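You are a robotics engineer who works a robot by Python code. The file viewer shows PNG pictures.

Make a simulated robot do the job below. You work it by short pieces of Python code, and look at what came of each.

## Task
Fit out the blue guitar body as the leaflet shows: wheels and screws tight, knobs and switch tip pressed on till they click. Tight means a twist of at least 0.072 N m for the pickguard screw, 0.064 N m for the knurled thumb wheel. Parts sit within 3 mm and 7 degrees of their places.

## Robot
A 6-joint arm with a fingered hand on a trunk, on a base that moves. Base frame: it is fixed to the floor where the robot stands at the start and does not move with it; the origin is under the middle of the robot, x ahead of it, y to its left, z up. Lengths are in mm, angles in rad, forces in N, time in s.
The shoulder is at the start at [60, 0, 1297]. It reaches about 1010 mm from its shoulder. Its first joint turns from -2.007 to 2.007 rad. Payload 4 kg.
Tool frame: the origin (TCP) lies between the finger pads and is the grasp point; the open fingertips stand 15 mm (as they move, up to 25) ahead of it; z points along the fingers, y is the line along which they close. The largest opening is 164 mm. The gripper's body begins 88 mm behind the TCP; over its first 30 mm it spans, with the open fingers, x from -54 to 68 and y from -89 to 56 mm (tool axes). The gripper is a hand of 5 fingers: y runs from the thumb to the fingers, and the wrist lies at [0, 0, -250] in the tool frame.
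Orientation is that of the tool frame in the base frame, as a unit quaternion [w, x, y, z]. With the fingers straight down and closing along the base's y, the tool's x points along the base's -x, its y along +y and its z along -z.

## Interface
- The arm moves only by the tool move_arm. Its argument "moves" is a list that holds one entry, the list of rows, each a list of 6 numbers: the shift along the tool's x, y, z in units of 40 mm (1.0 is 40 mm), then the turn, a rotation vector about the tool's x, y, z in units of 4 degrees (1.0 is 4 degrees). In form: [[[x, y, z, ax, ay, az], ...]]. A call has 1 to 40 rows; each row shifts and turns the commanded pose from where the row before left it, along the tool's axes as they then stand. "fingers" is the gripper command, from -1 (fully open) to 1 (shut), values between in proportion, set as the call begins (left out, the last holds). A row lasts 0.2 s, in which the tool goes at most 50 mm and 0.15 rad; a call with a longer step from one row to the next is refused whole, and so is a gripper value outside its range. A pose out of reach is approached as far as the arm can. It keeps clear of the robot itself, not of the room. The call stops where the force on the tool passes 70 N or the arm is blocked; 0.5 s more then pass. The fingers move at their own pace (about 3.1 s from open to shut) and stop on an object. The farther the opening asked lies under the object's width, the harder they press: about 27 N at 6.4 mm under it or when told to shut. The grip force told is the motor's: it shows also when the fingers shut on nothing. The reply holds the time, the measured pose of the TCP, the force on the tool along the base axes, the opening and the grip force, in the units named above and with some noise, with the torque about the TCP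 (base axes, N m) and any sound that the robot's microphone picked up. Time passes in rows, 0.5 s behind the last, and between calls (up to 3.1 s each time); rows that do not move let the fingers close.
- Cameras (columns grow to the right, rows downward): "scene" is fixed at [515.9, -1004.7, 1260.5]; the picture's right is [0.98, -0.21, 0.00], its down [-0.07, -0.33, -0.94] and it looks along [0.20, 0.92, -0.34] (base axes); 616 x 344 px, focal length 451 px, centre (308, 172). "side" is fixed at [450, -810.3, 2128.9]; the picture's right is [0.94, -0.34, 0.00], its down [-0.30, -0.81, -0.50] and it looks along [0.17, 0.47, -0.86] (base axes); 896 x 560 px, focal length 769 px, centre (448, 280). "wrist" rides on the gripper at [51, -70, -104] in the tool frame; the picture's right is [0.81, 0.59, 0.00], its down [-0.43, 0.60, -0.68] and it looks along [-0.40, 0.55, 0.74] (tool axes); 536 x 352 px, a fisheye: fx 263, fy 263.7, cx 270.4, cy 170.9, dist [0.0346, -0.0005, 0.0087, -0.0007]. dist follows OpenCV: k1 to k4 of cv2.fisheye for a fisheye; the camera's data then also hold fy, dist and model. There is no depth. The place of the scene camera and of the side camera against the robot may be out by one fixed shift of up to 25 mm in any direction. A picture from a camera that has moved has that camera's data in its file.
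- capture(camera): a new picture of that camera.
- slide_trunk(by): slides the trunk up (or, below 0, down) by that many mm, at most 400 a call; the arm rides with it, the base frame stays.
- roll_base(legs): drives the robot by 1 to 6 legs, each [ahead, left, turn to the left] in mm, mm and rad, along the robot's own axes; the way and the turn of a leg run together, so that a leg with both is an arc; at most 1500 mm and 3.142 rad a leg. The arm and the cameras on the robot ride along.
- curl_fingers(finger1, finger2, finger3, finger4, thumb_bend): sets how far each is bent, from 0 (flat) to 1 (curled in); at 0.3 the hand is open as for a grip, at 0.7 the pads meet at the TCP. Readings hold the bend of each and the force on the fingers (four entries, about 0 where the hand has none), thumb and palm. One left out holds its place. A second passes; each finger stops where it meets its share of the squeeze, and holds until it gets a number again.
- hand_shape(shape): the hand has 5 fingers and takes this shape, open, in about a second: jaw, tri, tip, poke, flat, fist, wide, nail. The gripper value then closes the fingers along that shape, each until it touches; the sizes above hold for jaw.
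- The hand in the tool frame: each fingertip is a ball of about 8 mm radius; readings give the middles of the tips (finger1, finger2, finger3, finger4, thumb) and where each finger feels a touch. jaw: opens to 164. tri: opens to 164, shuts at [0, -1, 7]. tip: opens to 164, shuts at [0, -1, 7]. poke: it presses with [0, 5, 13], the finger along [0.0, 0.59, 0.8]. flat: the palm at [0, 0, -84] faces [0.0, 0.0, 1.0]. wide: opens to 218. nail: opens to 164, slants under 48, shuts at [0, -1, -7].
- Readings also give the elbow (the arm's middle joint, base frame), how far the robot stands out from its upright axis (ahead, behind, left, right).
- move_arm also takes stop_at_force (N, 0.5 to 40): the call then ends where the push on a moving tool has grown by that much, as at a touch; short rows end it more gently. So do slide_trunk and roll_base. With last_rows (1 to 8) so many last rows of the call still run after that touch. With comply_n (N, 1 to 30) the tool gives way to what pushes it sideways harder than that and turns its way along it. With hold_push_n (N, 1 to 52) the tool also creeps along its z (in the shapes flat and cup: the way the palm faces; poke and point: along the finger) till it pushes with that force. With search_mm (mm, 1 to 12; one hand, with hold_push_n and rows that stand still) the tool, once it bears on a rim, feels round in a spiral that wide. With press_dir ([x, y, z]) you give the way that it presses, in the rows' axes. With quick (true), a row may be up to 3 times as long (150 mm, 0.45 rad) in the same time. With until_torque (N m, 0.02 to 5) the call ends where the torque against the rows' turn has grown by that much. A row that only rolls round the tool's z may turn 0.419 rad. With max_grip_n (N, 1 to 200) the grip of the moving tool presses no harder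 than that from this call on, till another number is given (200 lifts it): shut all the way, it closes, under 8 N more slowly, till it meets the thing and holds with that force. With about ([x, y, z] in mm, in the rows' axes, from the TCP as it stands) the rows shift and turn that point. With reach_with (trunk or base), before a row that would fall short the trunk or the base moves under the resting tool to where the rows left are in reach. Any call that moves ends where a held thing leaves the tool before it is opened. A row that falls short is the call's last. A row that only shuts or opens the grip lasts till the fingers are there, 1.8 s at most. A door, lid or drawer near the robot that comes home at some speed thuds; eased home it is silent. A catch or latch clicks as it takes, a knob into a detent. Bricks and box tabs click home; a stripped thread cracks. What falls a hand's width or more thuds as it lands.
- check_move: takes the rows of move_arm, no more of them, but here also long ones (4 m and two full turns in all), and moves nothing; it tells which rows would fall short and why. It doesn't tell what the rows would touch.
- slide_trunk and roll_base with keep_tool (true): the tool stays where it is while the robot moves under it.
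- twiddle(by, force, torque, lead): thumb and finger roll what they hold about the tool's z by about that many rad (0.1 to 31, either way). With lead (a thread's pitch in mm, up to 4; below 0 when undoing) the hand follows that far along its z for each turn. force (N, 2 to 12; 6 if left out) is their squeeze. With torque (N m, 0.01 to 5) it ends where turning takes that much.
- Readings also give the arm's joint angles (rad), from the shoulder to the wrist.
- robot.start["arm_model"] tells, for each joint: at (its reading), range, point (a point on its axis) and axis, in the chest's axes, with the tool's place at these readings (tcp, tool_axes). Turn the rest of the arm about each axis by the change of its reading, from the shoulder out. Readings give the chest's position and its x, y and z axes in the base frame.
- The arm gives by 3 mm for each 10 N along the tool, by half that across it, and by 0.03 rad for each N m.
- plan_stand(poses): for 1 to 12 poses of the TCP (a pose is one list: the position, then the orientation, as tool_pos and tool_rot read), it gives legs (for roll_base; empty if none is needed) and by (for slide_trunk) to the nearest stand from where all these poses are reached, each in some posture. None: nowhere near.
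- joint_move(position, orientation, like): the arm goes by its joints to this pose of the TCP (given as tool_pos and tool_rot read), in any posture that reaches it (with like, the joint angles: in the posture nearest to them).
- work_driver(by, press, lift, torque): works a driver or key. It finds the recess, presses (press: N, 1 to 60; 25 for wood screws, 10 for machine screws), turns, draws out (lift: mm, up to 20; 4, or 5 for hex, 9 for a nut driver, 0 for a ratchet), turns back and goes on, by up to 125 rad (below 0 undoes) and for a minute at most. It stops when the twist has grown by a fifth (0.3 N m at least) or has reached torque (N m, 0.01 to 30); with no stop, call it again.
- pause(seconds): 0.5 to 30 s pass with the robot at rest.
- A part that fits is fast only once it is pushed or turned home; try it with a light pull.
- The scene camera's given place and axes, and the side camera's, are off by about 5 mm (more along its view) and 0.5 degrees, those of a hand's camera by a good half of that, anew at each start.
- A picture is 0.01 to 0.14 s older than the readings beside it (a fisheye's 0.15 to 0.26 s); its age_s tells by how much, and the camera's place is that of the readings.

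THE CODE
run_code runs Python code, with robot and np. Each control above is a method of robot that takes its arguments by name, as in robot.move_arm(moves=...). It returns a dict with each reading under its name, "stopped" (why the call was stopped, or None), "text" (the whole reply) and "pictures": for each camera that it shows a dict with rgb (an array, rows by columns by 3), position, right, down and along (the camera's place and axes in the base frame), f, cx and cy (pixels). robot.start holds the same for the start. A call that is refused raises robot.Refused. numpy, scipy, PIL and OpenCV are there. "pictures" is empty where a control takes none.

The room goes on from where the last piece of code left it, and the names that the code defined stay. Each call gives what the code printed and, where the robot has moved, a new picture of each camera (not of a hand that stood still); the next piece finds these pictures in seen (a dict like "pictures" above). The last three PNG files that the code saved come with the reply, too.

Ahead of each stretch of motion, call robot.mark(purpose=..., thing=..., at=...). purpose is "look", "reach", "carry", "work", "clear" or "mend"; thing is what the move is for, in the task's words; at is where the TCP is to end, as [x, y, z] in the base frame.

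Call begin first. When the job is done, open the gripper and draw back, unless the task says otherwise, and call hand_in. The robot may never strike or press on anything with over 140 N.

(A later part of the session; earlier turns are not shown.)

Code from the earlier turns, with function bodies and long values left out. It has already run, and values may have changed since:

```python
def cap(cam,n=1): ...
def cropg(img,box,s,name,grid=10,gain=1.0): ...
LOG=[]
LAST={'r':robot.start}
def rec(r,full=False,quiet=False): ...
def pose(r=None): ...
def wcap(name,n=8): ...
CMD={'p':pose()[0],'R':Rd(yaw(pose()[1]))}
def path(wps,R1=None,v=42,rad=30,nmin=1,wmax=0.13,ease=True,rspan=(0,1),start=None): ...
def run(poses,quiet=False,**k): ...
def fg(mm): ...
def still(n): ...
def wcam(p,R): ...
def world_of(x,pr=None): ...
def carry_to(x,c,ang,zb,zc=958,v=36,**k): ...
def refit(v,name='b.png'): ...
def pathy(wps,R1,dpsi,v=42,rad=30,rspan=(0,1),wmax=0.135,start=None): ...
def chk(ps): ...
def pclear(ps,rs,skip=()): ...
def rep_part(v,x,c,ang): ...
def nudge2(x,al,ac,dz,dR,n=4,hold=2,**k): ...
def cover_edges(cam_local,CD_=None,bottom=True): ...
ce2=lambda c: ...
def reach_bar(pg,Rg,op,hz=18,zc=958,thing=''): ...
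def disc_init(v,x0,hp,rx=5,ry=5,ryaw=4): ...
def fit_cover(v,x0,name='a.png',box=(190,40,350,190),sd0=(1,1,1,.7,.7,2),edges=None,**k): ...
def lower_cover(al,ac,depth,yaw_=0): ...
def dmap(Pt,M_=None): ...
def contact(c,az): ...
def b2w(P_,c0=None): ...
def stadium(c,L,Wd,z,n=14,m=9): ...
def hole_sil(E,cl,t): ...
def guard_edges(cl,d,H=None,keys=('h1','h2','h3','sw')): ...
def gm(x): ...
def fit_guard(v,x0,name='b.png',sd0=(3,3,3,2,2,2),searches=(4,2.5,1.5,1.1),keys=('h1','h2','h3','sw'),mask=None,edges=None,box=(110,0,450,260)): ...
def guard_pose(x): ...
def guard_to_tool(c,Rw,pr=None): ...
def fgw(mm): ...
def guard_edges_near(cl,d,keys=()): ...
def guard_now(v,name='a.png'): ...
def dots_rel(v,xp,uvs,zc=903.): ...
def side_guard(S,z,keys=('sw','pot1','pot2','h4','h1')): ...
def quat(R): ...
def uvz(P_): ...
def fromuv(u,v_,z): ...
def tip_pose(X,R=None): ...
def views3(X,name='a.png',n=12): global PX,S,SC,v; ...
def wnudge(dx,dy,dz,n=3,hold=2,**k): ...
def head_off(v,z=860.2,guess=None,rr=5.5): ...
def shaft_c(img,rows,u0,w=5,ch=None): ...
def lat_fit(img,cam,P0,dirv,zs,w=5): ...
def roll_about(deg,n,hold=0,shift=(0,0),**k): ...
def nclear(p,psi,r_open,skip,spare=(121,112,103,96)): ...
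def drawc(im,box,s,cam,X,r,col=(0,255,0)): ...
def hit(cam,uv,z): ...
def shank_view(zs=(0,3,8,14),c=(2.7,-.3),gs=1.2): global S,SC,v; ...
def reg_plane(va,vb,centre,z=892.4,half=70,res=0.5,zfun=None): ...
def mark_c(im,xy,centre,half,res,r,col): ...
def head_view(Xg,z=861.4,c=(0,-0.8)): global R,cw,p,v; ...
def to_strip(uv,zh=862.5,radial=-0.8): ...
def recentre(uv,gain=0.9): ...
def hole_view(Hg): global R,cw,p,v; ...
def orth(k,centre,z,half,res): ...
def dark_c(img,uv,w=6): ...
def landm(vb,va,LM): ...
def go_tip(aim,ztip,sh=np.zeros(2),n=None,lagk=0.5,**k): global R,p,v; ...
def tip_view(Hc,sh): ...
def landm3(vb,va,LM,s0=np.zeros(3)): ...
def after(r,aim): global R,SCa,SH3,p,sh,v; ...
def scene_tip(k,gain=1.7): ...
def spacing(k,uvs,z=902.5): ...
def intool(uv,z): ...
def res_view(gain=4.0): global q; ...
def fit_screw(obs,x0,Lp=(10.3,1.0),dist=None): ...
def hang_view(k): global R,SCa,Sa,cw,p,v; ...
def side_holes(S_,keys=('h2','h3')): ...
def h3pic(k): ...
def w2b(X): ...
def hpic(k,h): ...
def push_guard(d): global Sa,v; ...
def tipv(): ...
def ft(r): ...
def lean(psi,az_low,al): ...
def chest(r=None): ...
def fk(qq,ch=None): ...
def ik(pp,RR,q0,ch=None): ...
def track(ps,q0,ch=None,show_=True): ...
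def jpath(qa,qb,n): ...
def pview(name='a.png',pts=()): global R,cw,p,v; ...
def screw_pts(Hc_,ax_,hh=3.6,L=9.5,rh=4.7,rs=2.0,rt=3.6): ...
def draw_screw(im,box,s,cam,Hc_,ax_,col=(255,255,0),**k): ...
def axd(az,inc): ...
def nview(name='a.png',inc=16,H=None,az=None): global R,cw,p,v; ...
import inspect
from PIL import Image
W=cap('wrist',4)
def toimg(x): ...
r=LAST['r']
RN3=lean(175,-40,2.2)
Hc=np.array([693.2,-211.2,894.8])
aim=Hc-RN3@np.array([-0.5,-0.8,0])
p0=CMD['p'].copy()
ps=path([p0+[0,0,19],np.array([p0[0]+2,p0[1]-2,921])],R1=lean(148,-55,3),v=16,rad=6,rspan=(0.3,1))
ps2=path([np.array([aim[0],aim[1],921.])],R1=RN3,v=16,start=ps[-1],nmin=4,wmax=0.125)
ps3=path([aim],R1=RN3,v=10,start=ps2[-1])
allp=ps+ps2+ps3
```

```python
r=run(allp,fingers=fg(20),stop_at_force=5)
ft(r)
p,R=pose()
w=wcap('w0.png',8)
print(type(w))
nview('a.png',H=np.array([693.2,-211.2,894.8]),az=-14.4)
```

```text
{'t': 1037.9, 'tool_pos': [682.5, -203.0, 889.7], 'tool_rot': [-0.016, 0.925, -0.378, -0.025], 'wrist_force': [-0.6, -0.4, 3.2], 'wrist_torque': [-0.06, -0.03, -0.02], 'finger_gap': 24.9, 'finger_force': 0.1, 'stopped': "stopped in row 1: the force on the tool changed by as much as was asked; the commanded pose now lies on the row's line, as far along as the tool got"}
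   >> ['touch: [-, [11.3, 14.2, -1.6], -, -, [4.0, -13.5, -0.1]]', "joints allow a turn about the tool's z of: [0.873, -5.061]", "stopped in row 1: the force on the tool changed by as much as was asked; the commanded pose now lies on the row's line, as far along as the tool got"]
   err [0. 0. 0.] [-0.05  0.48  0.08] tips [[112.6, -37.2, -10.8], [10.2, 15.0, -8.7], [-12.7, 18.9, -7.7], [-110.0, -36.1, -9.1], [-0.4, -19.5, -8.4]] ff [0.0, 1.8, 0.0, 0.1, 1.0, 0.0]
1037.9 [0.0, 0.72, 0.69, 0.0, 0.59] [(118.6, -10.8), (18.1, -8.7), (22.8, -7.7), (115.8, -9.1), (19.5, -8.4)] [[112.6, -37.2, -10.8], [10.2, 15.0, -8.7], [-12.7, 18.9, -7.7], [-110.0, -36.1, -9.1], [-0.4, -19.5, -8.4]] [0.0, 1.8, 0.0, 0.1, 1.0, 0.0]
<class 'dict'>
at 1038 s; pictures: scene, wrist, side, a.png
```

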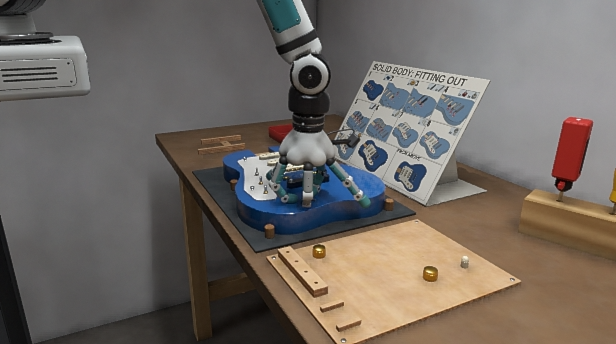

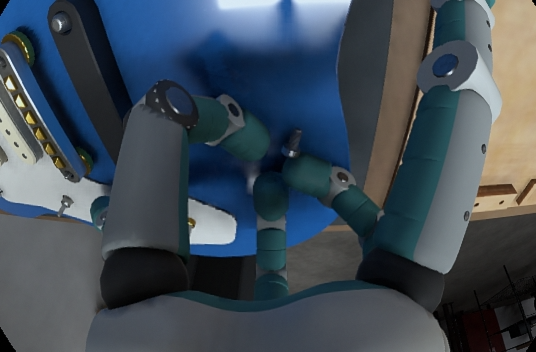

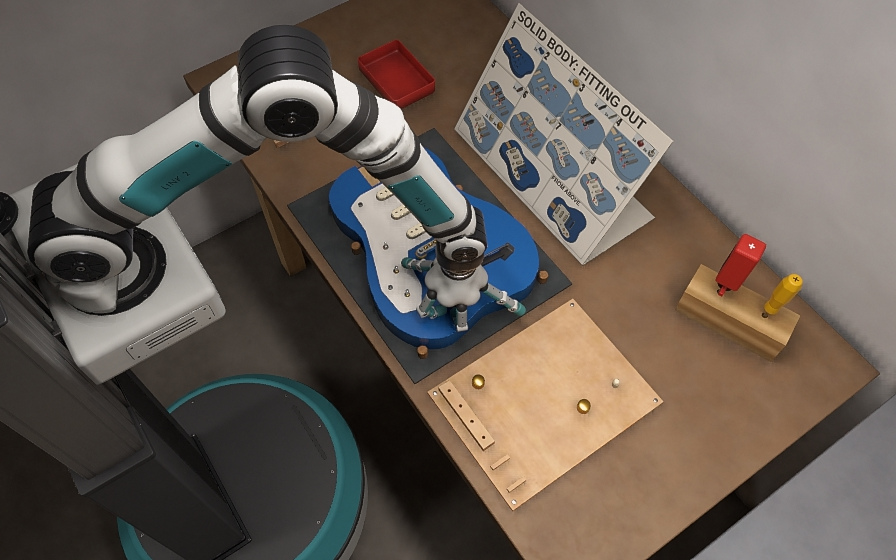

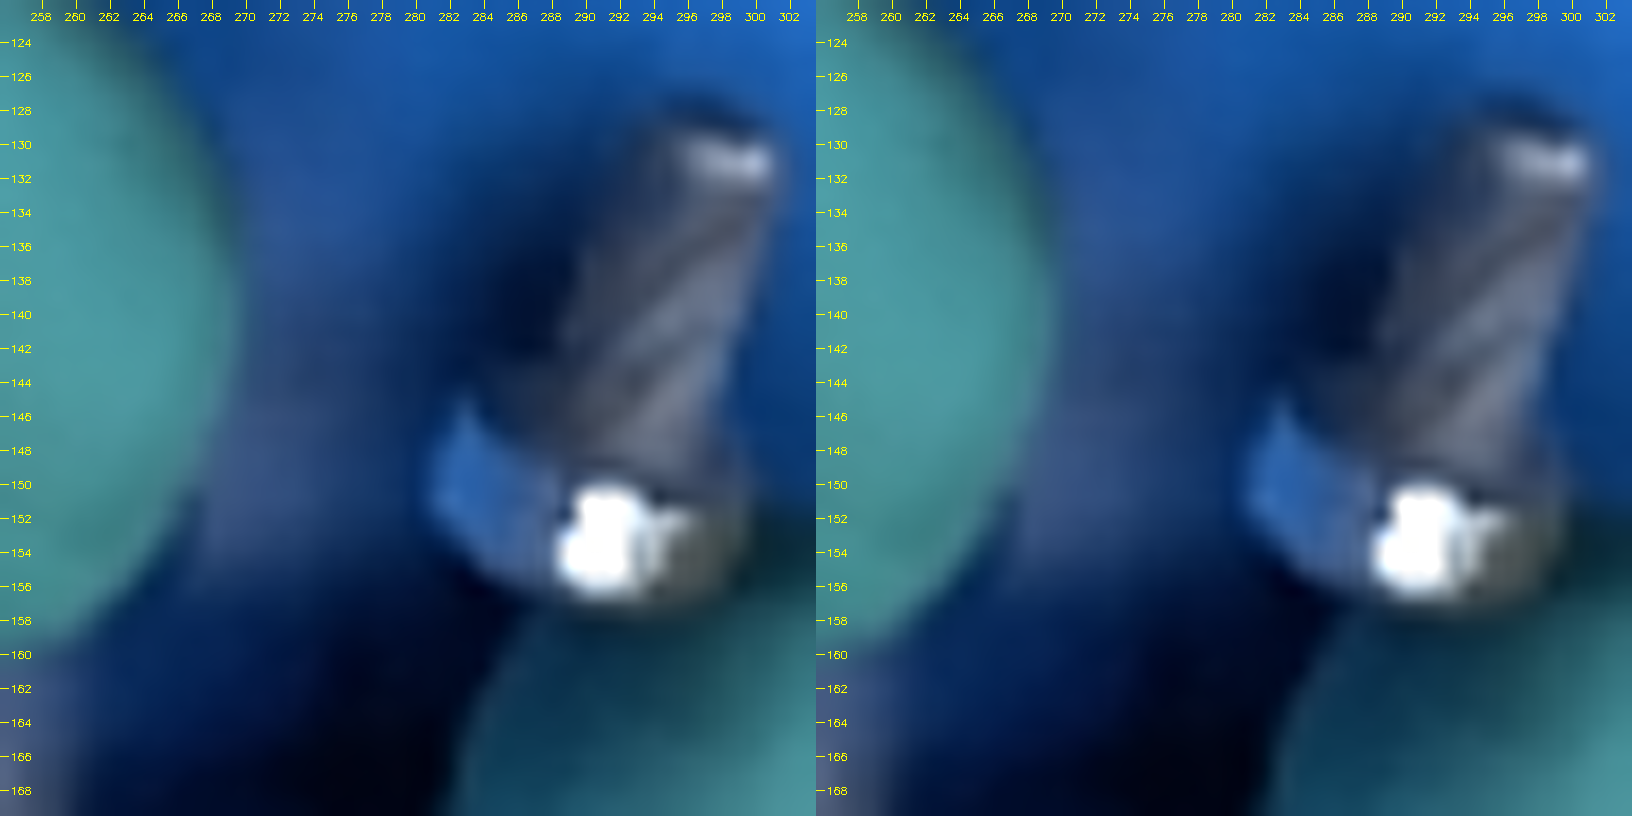

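```python
p0=CMD['p'].copy()
ps=path([p0+[0,0,19],np.array([p0[0]+2,p0[1]-2,922])],R1=lean(148,-55,3),v=16,rad=6,rspan=(0.3,1))
ps2=path([np.array([aim[0],aim[1],922.])],R1=RN3,v=16,start=ps[-1],nmin=4,wmax=0.125)
ps3=path([aim+[0,0,1]],R1=RN3,v=10,start=ps2[-1])
r=run(ps+ps2+ps3)
ft(r)
p,R=pose()
def sview(name,Hw,az,inc=16,box=None,s=16,gain=2.2):
    """wrist crop with the screw model drawn (head centre Hw in base frame)"""
    w=cap('wrist',8); p,R=pose()
    return w
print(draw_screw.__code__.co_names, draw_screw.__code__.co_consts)
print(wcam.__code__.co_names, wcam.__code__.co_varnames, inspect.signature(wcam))
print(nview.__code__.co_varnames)
nview('a.png')
```

```text
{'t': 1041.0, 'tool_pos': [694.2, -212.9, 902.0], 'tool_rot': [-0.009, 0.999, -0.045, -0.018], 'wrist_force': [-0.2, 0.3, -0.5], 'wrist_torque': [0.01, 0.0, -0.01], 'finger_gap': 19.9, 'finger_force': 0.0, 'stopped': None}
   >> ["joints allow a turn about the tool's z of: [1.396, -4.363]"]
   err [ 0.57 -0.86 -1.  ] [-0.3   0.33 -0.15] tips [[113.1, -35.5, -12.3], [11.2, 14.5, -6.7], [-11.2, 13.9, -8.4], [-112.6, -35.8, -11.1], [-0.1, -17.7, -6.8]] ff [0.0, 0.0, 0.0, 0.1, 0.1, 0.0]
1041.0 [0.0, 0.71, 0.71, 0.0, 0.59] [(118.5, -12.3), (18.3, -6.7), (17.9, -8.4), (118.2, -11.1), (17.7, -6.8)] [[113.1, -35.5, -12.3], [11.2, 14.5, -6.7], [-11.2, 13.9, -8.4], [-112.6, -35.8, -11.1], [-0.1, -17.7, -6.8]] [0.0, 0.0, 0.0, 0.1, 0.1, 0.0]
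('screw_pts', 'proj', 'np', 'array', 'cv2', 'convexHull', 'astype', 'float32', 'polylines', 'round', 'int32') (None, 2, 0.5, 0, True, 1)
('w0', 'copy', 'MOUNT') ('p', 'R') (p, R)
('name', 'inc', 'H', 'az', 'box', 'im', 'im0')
at 1041 s; pictures: scene, wrist, side, a.png
```

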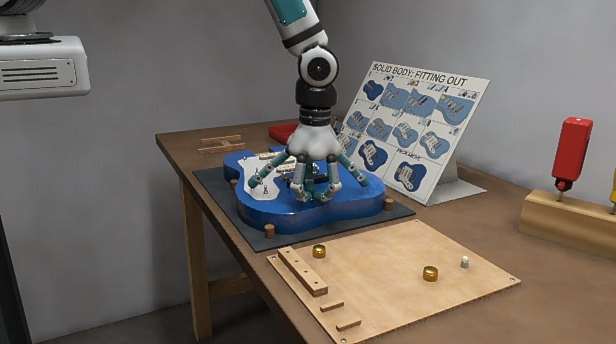

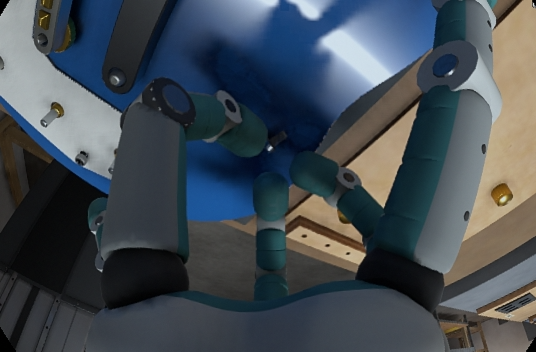

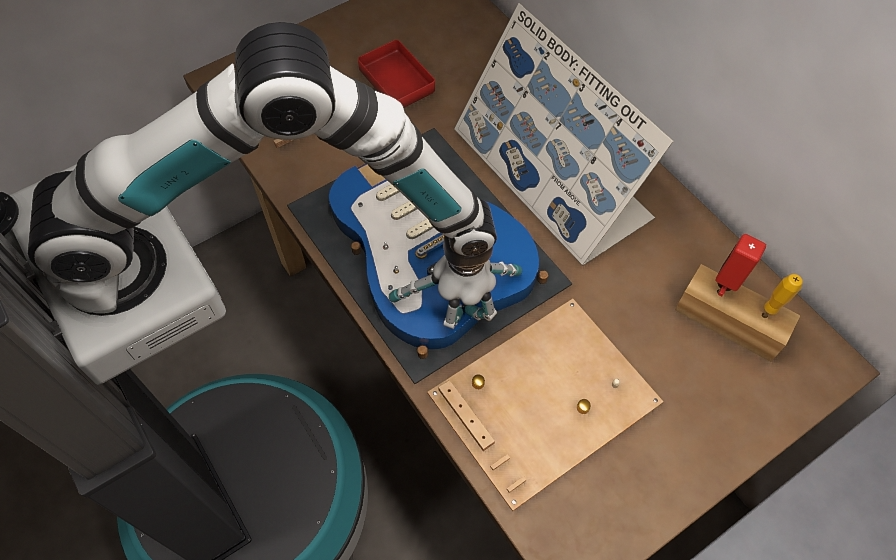

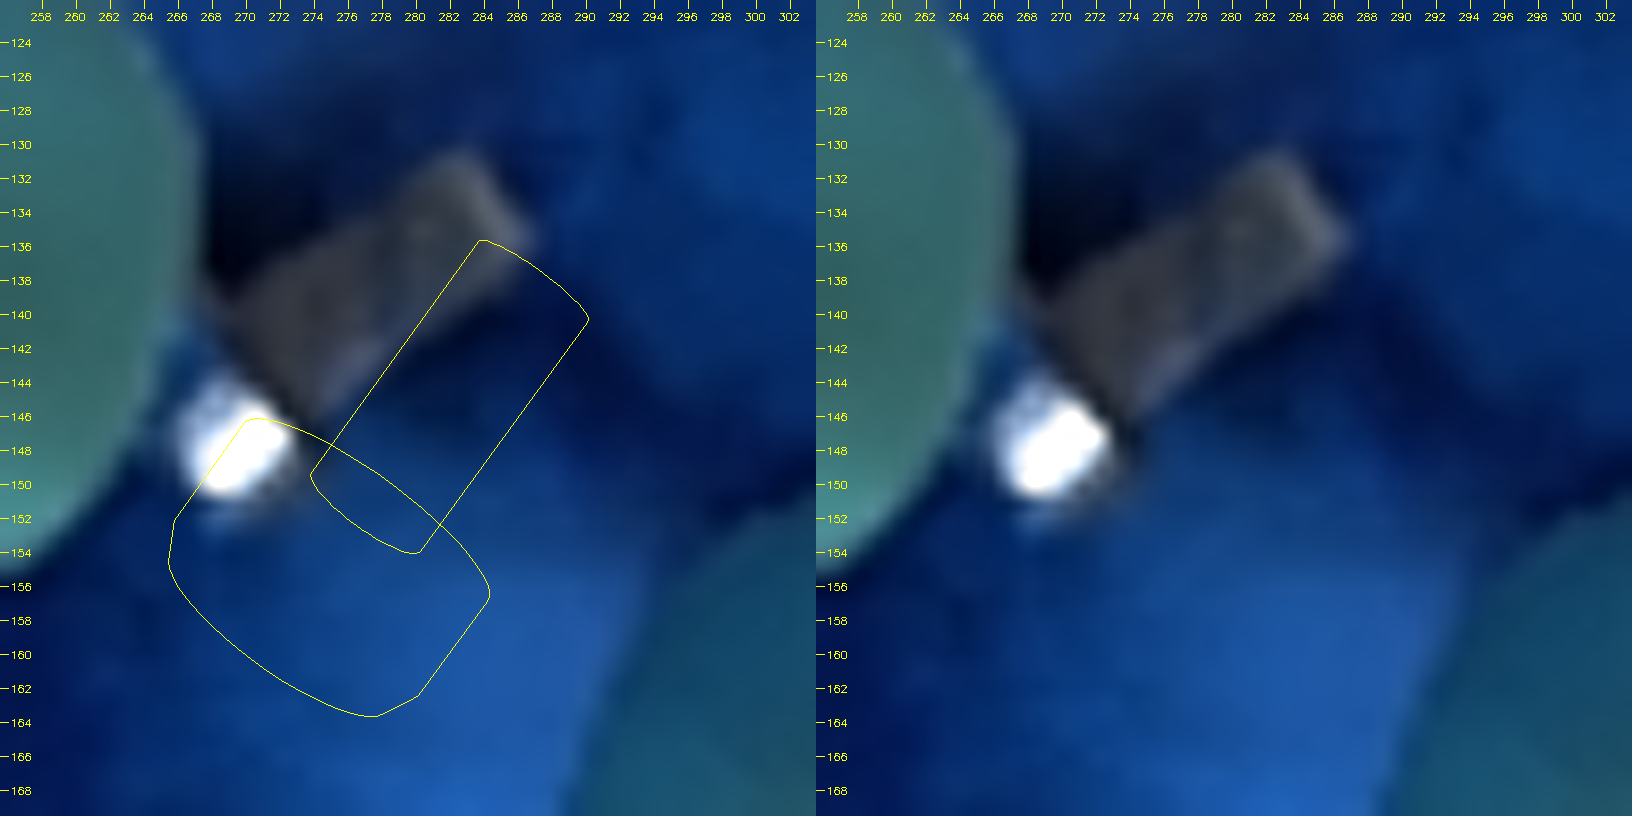

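```python
def sv(name,Hw,az,inc=16,box=(250,120,298,168),s=17,gain=2.4,w=None):
    global WS
    if w is None: w=WS=cap('wrist',8)
    p,R=pose(); cw=wcam(p,R)
    cropg(w['f32'],box,s,'tmp.png',grid=2,gain=gain)
    im0=np.array(Image.open('tmp.png').convert('RGB')); im=im0.copy()
    draw_screw(im,box,s,cw,np.array(Hw,float),axd(az,inc),L=8.6,hh=4.6,rh=4.5,rt=4.0)
    Image.fromarray(np.hstack([im,im0])).save(name)
    print('head in tool',np.round(R.T@(np.array(Hw)-p),2),'axis in tool',np.round(R.T@axd(az,inc),3))
print(axd(0,16))
sv('a.png',[693.2,-211.2,894.8],-14.4)
```

```text
[ 0.96  0.   -0.28]
head in tool [-0.88 -1.48  7.26] axis in tool [0.96 0.16 0.24]
at 1041 s; pictures: tmp.png, a.png
```

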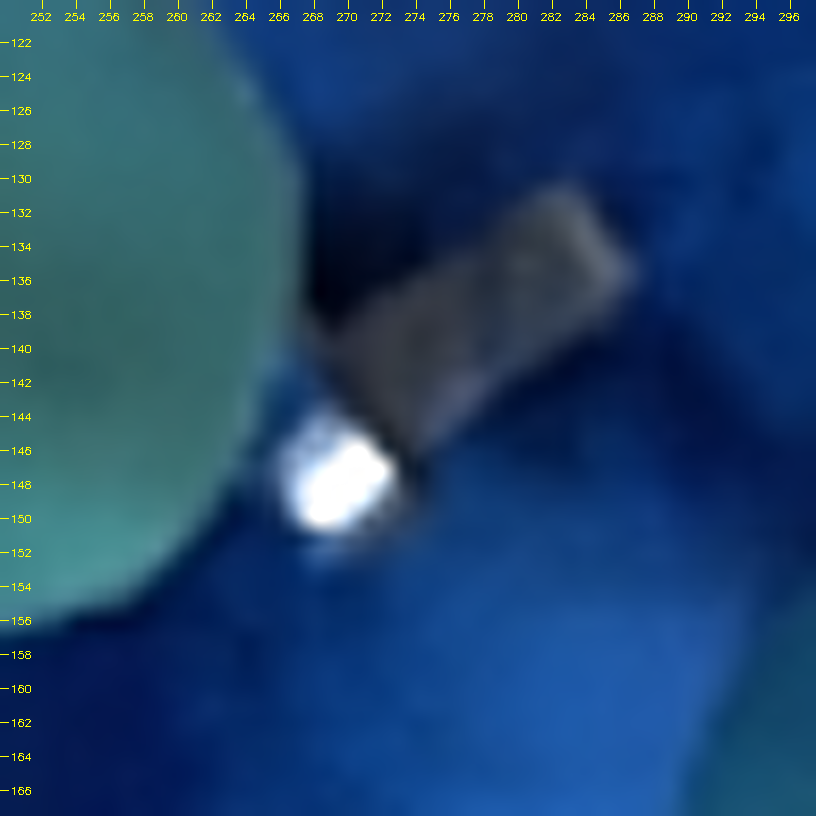

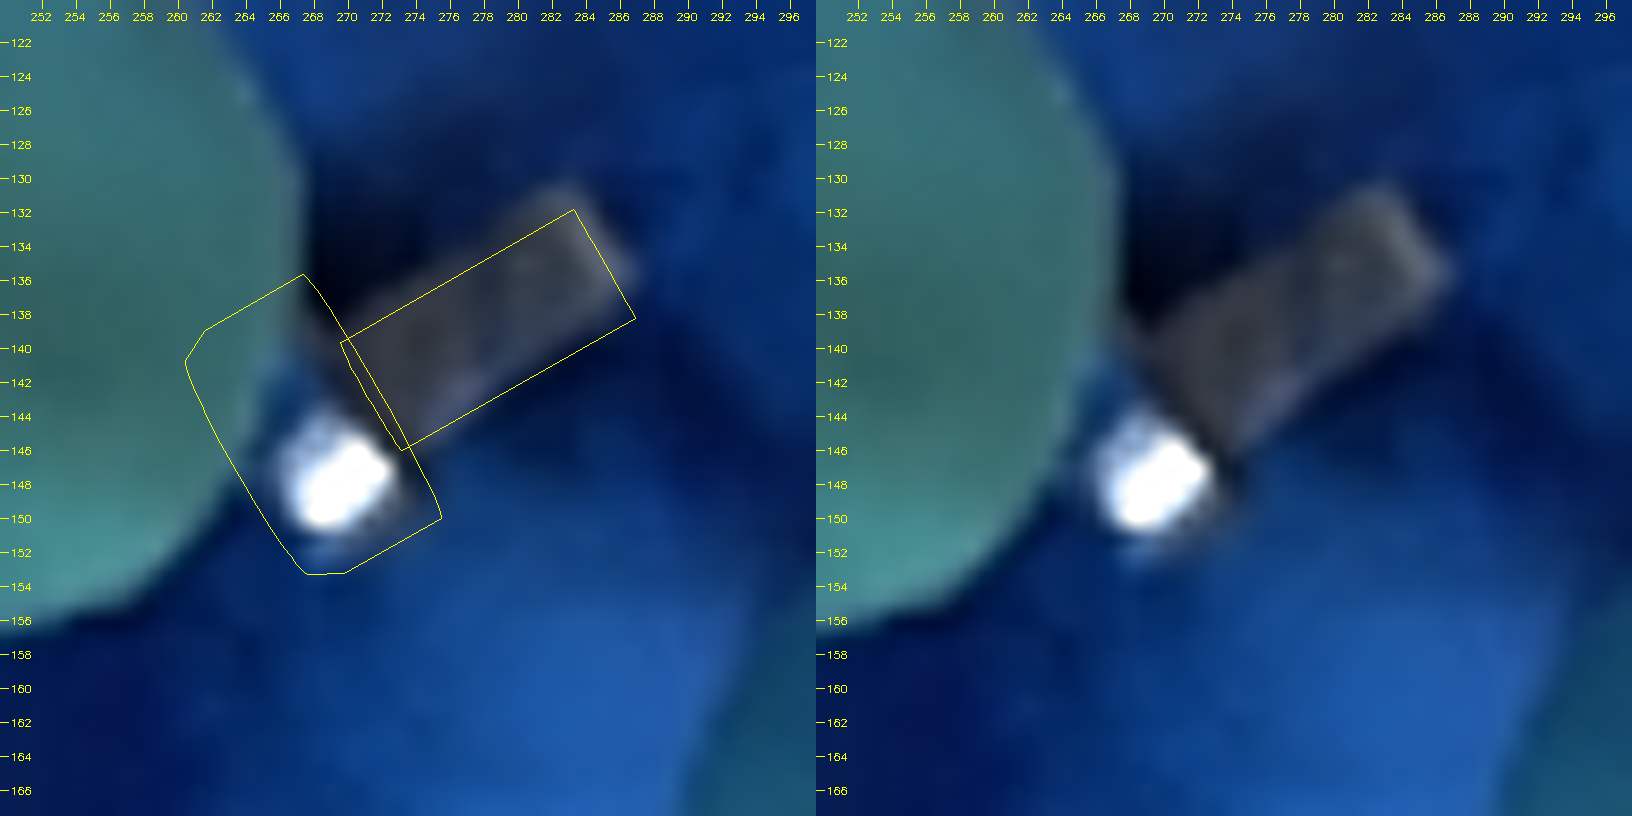

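```python
p,R=pose()
d=R@np.array([-0.1,-1.9,0]); d[2]=0
tgt=CMD['p']+d; tgt[2]=892.5
r=run(path([tgt],v=5,nmin=3))
r=run(still(5),hold_push_n=4)
ft(r); print(r.get('mean force'))
sv('a.png',[693.2,-211.0,894.6],-13.5,box=(252,128,300,176))
```

```text
{'t': 1042.0, 'tool_pos': [695.6, -210.5, 891.5], 'tool_rot': [-0.009, 0.999, -0.045, -0.018], 'wrist_force': [0.3, -0.7, 0.8], 'wrist_torque': [-0.03, 0.0, -0.02], 'finger_gap': 20.0, 'finger_force': 0.0, 'stopped': None}
   >> ['touch: [-, [10.8, 14.0, -0.2], -, -, -]', "joints allow a turn about the tool's z of: [1.396, -4.363]"]
   err [ 1.9  -0.36 -1.  ] [-0.3   0.33 -0.15] tips [[113.1, -35.5, -12.3], [11.8, 14.7, -7.5], [-11.2, 13.9, -8.4], [-112.6, -35.8, -11.1], [-0.1, -17.7, -6.8]] ff [0.0, 1.5, 0.0, 0.0, 0.0, 0.0]
{'t': 1043.2, 'tool_pos': [695.3, -210.1, 888.7], 'tool_rot': [-0.008, 0.999, -0.044, -0.017], 'wrist_force': [-0.2, -1.0, 2.5], 'wrist_torque': [-0.05, -0.04, -0.01], 'finger_gap': 20.4, 'finger_force': 0.1, 'stopped': None}
   >> ['mean force: [-0.31, -0.95, 3.24]', 'touch: [-, [11.3, 14.3, -0.2], -, -, [4.1, -13.7, -0.2]]', "joints allow a turn about the tool's z of: [1.396, -4.363]"]
   err [0. 0. 0.] [-0.41  0.22 -0.03] tips [[113.1, -35.5, -12.3], [10.1, 14.5, -7.9], [-11.2, 13.9, -8.4], [-112.6, -35.8, -11.1], [-0.1, -17.7, -6.8]] ff [0.0, 2.9, 0.1, 0.1, 0.7, 0.0]
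1043.2 [0.0, 0.71, 0.71, 0.0, 0.59] [(118.5, -12.3), (17.7, -7.9), (17.9, -8.4), (118.2, -11.1), (17.7, -6.8)] [[113.1, -35.5, -12.3], [10.1, 14.5, -7.9], [-11.2, 13.9, -8.4], [-112.6, -35.8, -11.1], [-0.1, -17.7, -6.8]] [0.0, 2.9, 0.1, 0.1, 0.7, 0.0]
[-0.31, -0.95, 3.24]
head in tool [-2.22  1.   -5.84] axis in tool [0.96 0.14 0.24]
at 1043 s; pictures: scene, wrist, side, tmp.png, a.png
```

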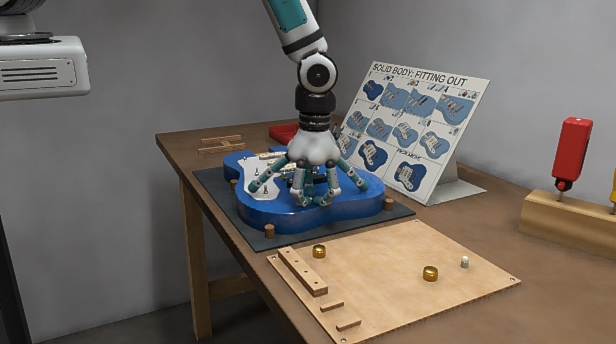

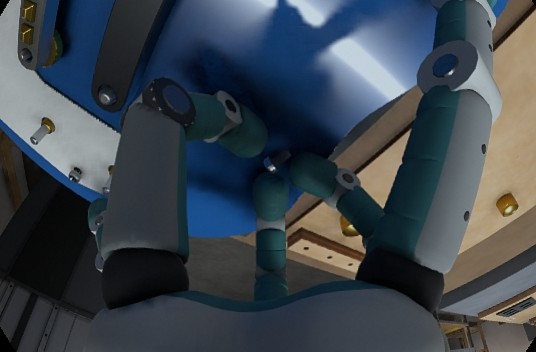

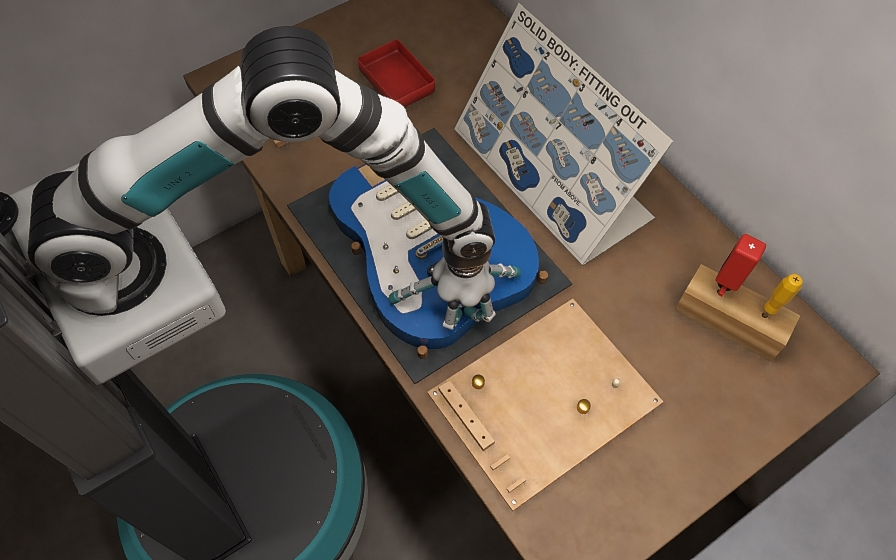

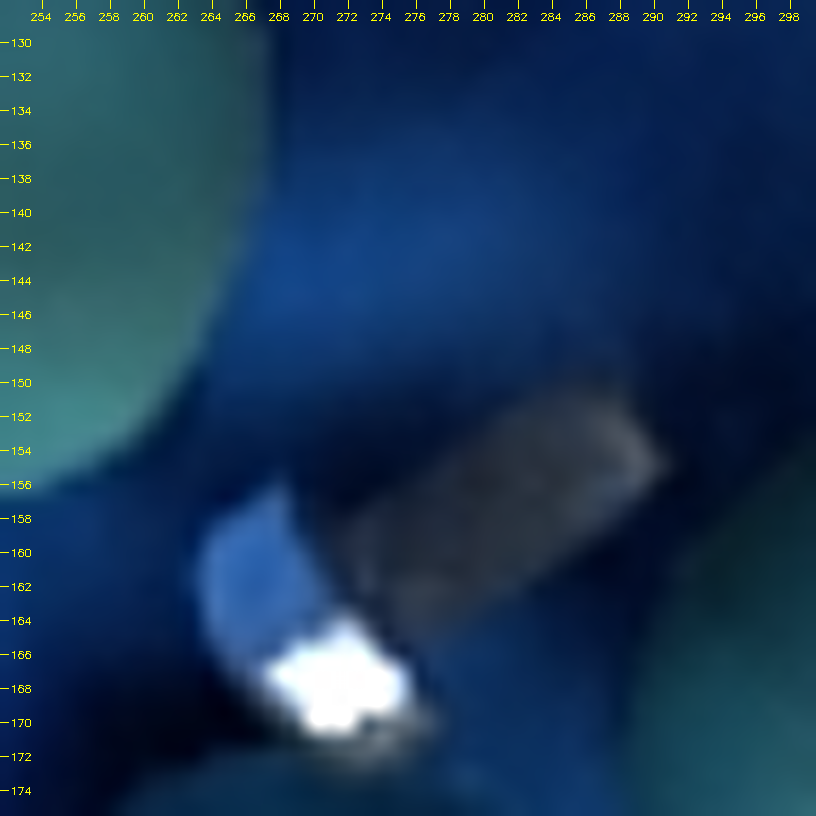

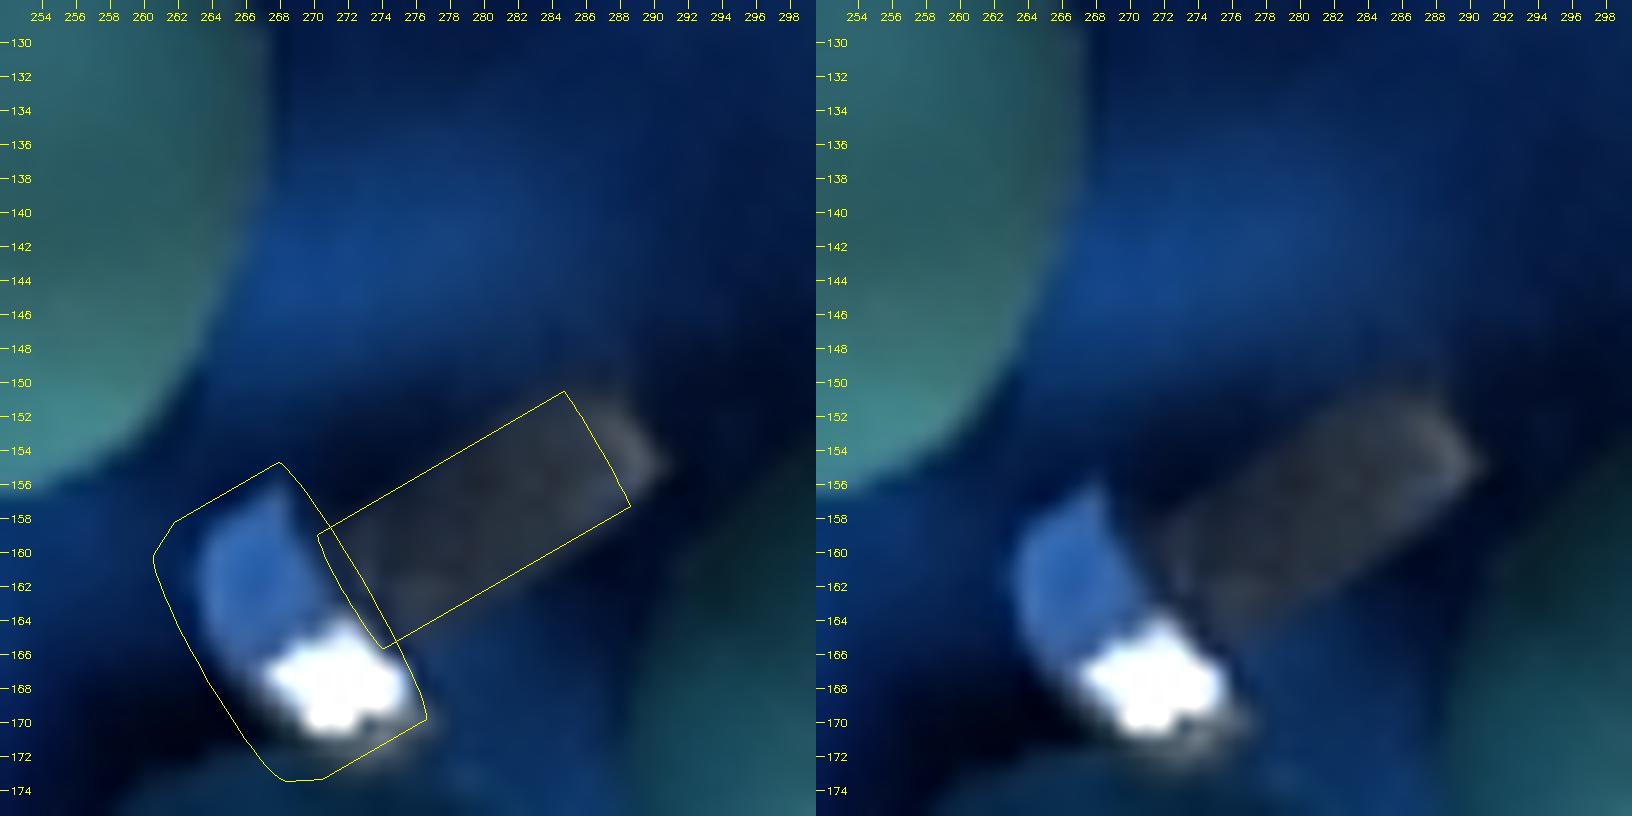

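```python
r=run(still(8),fingers=1,max_grip_n=5,hold_push_n=3)
ft(r); print(r.get('mean force'))
sv('a.png',[693.9,-211.0,894.6],-13.5,box=(252,128,300,176))
```

```text
{'t': 1045.3, 'tool_pos': [695.0, -210.2, 895.7], 'tool_rot': [-0.014, 0.999, -0.045, -0.01], 'wrist_force': [1.1, -0.5, 3.4], 'wrist_torque': [0.11, 0.09, 0.0], 'finger_gap': 3.2, 'finger_force': 5.1, 'stopped': None}
   >> ['mean force: [-0.17, -0.71, 5.16]', 'touch: [-, [0.0, 5.1, -2.1], [-1.6, 4.5, -2.5], -, -]', "joints allow a turn about the tool's z of: [1.396, -4.363]"]
   err [0. 0. 0.] [ 0.24 -0.61 -0.17] tips [[101.3, -32.2, -1.7], [4.9, 7.2, -9.3], [-5.5, 7.4, -8.2], [-96.6, -31.7, 0.9], [-0.4, -7.3, -9.1]] ff [0.1, 0.5, 0.5, 0.3, 0.2, 0.0]
1045.3 [0.17, 0.75, 0.75, 0.2, 0.93] [(106.3, -1.7), (8.7, -9.3), (9.2, -8.2), (101.7, 0.9), (7.3, -9.1)] [[101.3, -32.2, -1.7], [4.9, 7.2, -9.3], [-5.5, 7.4, -8.2], [-96.6, -31.7, 0.9], [-0.4, -7.3, -9.1]] [0.1, 0.5, 0.5, 0.3, 0.2, 0.0]
[-0.17, -0.71, 5.16]
head in tool [-1.    0.93  1.1 ] axis in tool [0.96 0.15 0.25]
at 1046 s; pictures: scene, wrist, side, tmp.png, a.png
```

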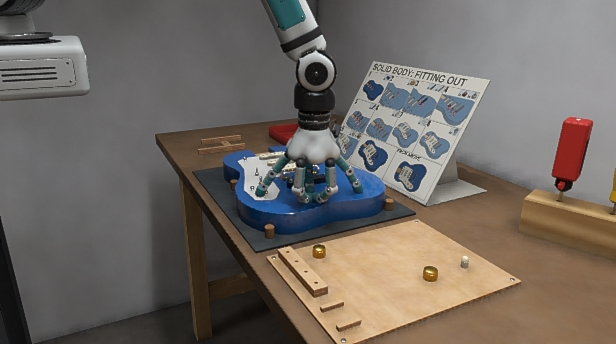

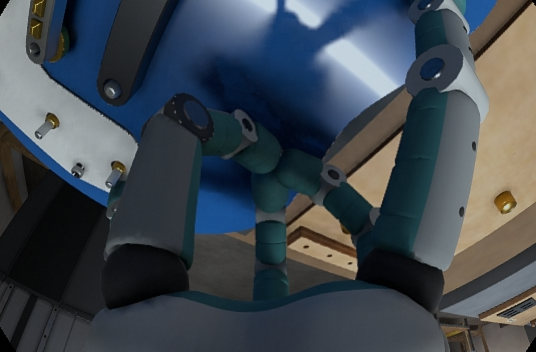

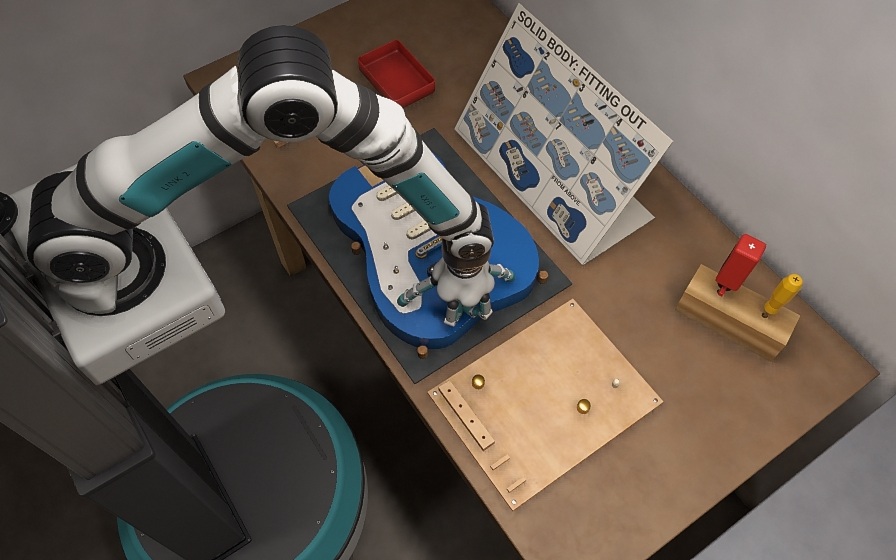

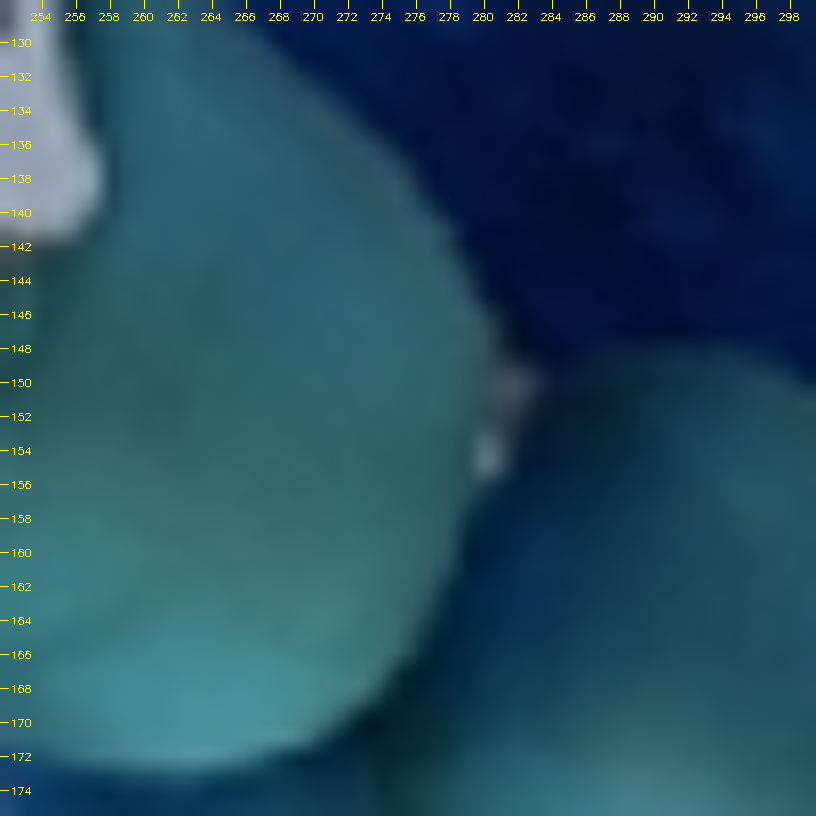

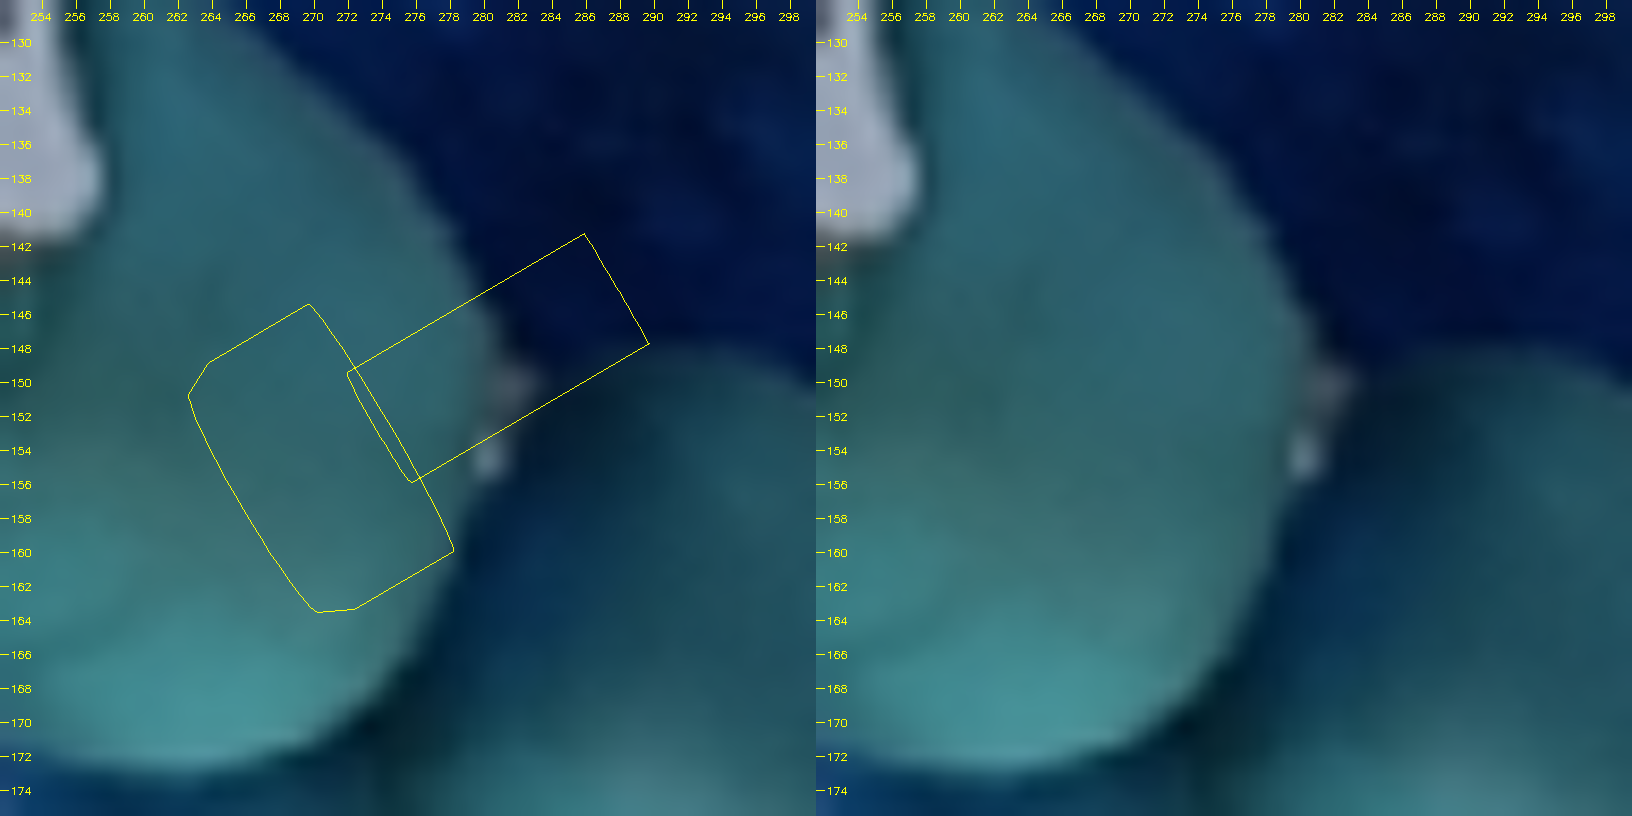

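```python
CMD['R']=RN3
tgt=CMD['p']+[0,0,4.5]
r=run(path([tgt],R1=RN3,v=6,nmin=2),quiet=True)
r=run(still(3),fingers=fg(20))
ft(r); print(r.get('mean force'))
sv('a.png',[693.9,-211.0,894.6],-13.5,box=(248,122,296,170))
```

```text
{'t': 1048.6, 'tool_pos': [694.0, -210.6, 896.1], 'tool_rot': [-0.013, 0.999, -0.045, -0.01], 'wrist_force': [-0.4, -0.4, -0.3], 'wrist_torque': [-0.03, -0.03, 0.01], 'finger_gap': 20.5, 'finger_force': 0.1, 'stopped': None}
   >> ['mean force: [-0.7, -0.33, 2.99]', "joints allow a turn about the tool's z of: [1.396, -4.363]"]
   err [-1.  -0.4 -4.1] [ 0.12 -0.6  -0.17] tips [[111.4, -35.6, -9.4], [10.5, 14.2, -8.3], [-10.2, 14.2, -7.8], [-111.7, -36.1, -10.6], [0.5, -18.1, -8.0]] ff [0.0, 0.0, 0.1, 0.0, 0.0, 0.1]
1048.6 [0.0, 0.71, 0.72, 0.0, 0.59] [(117.0, -9.4), (17.7, -8.3), (17.5, -7.8), (117.4, -10.6), (18.1, -8.0)] [[111.4, -35.6, -9.4], [10.5, 14.2, -8.3], [-10.2, 14.2, -7.8], [-111.7, -36.1, -10.6], [0.5, -18.1, -8.0]] [0.0, 0.0, 0.1, 0.0, 0.0, 0.1]
[-0.7, -0.33, 2.99]
head in tool [-0.03  0.44  1.49] axis in tool [0.96 0.15 0.25]
at 1049 s; pictures: scene, wrist, side, tmp.png, a.png
```

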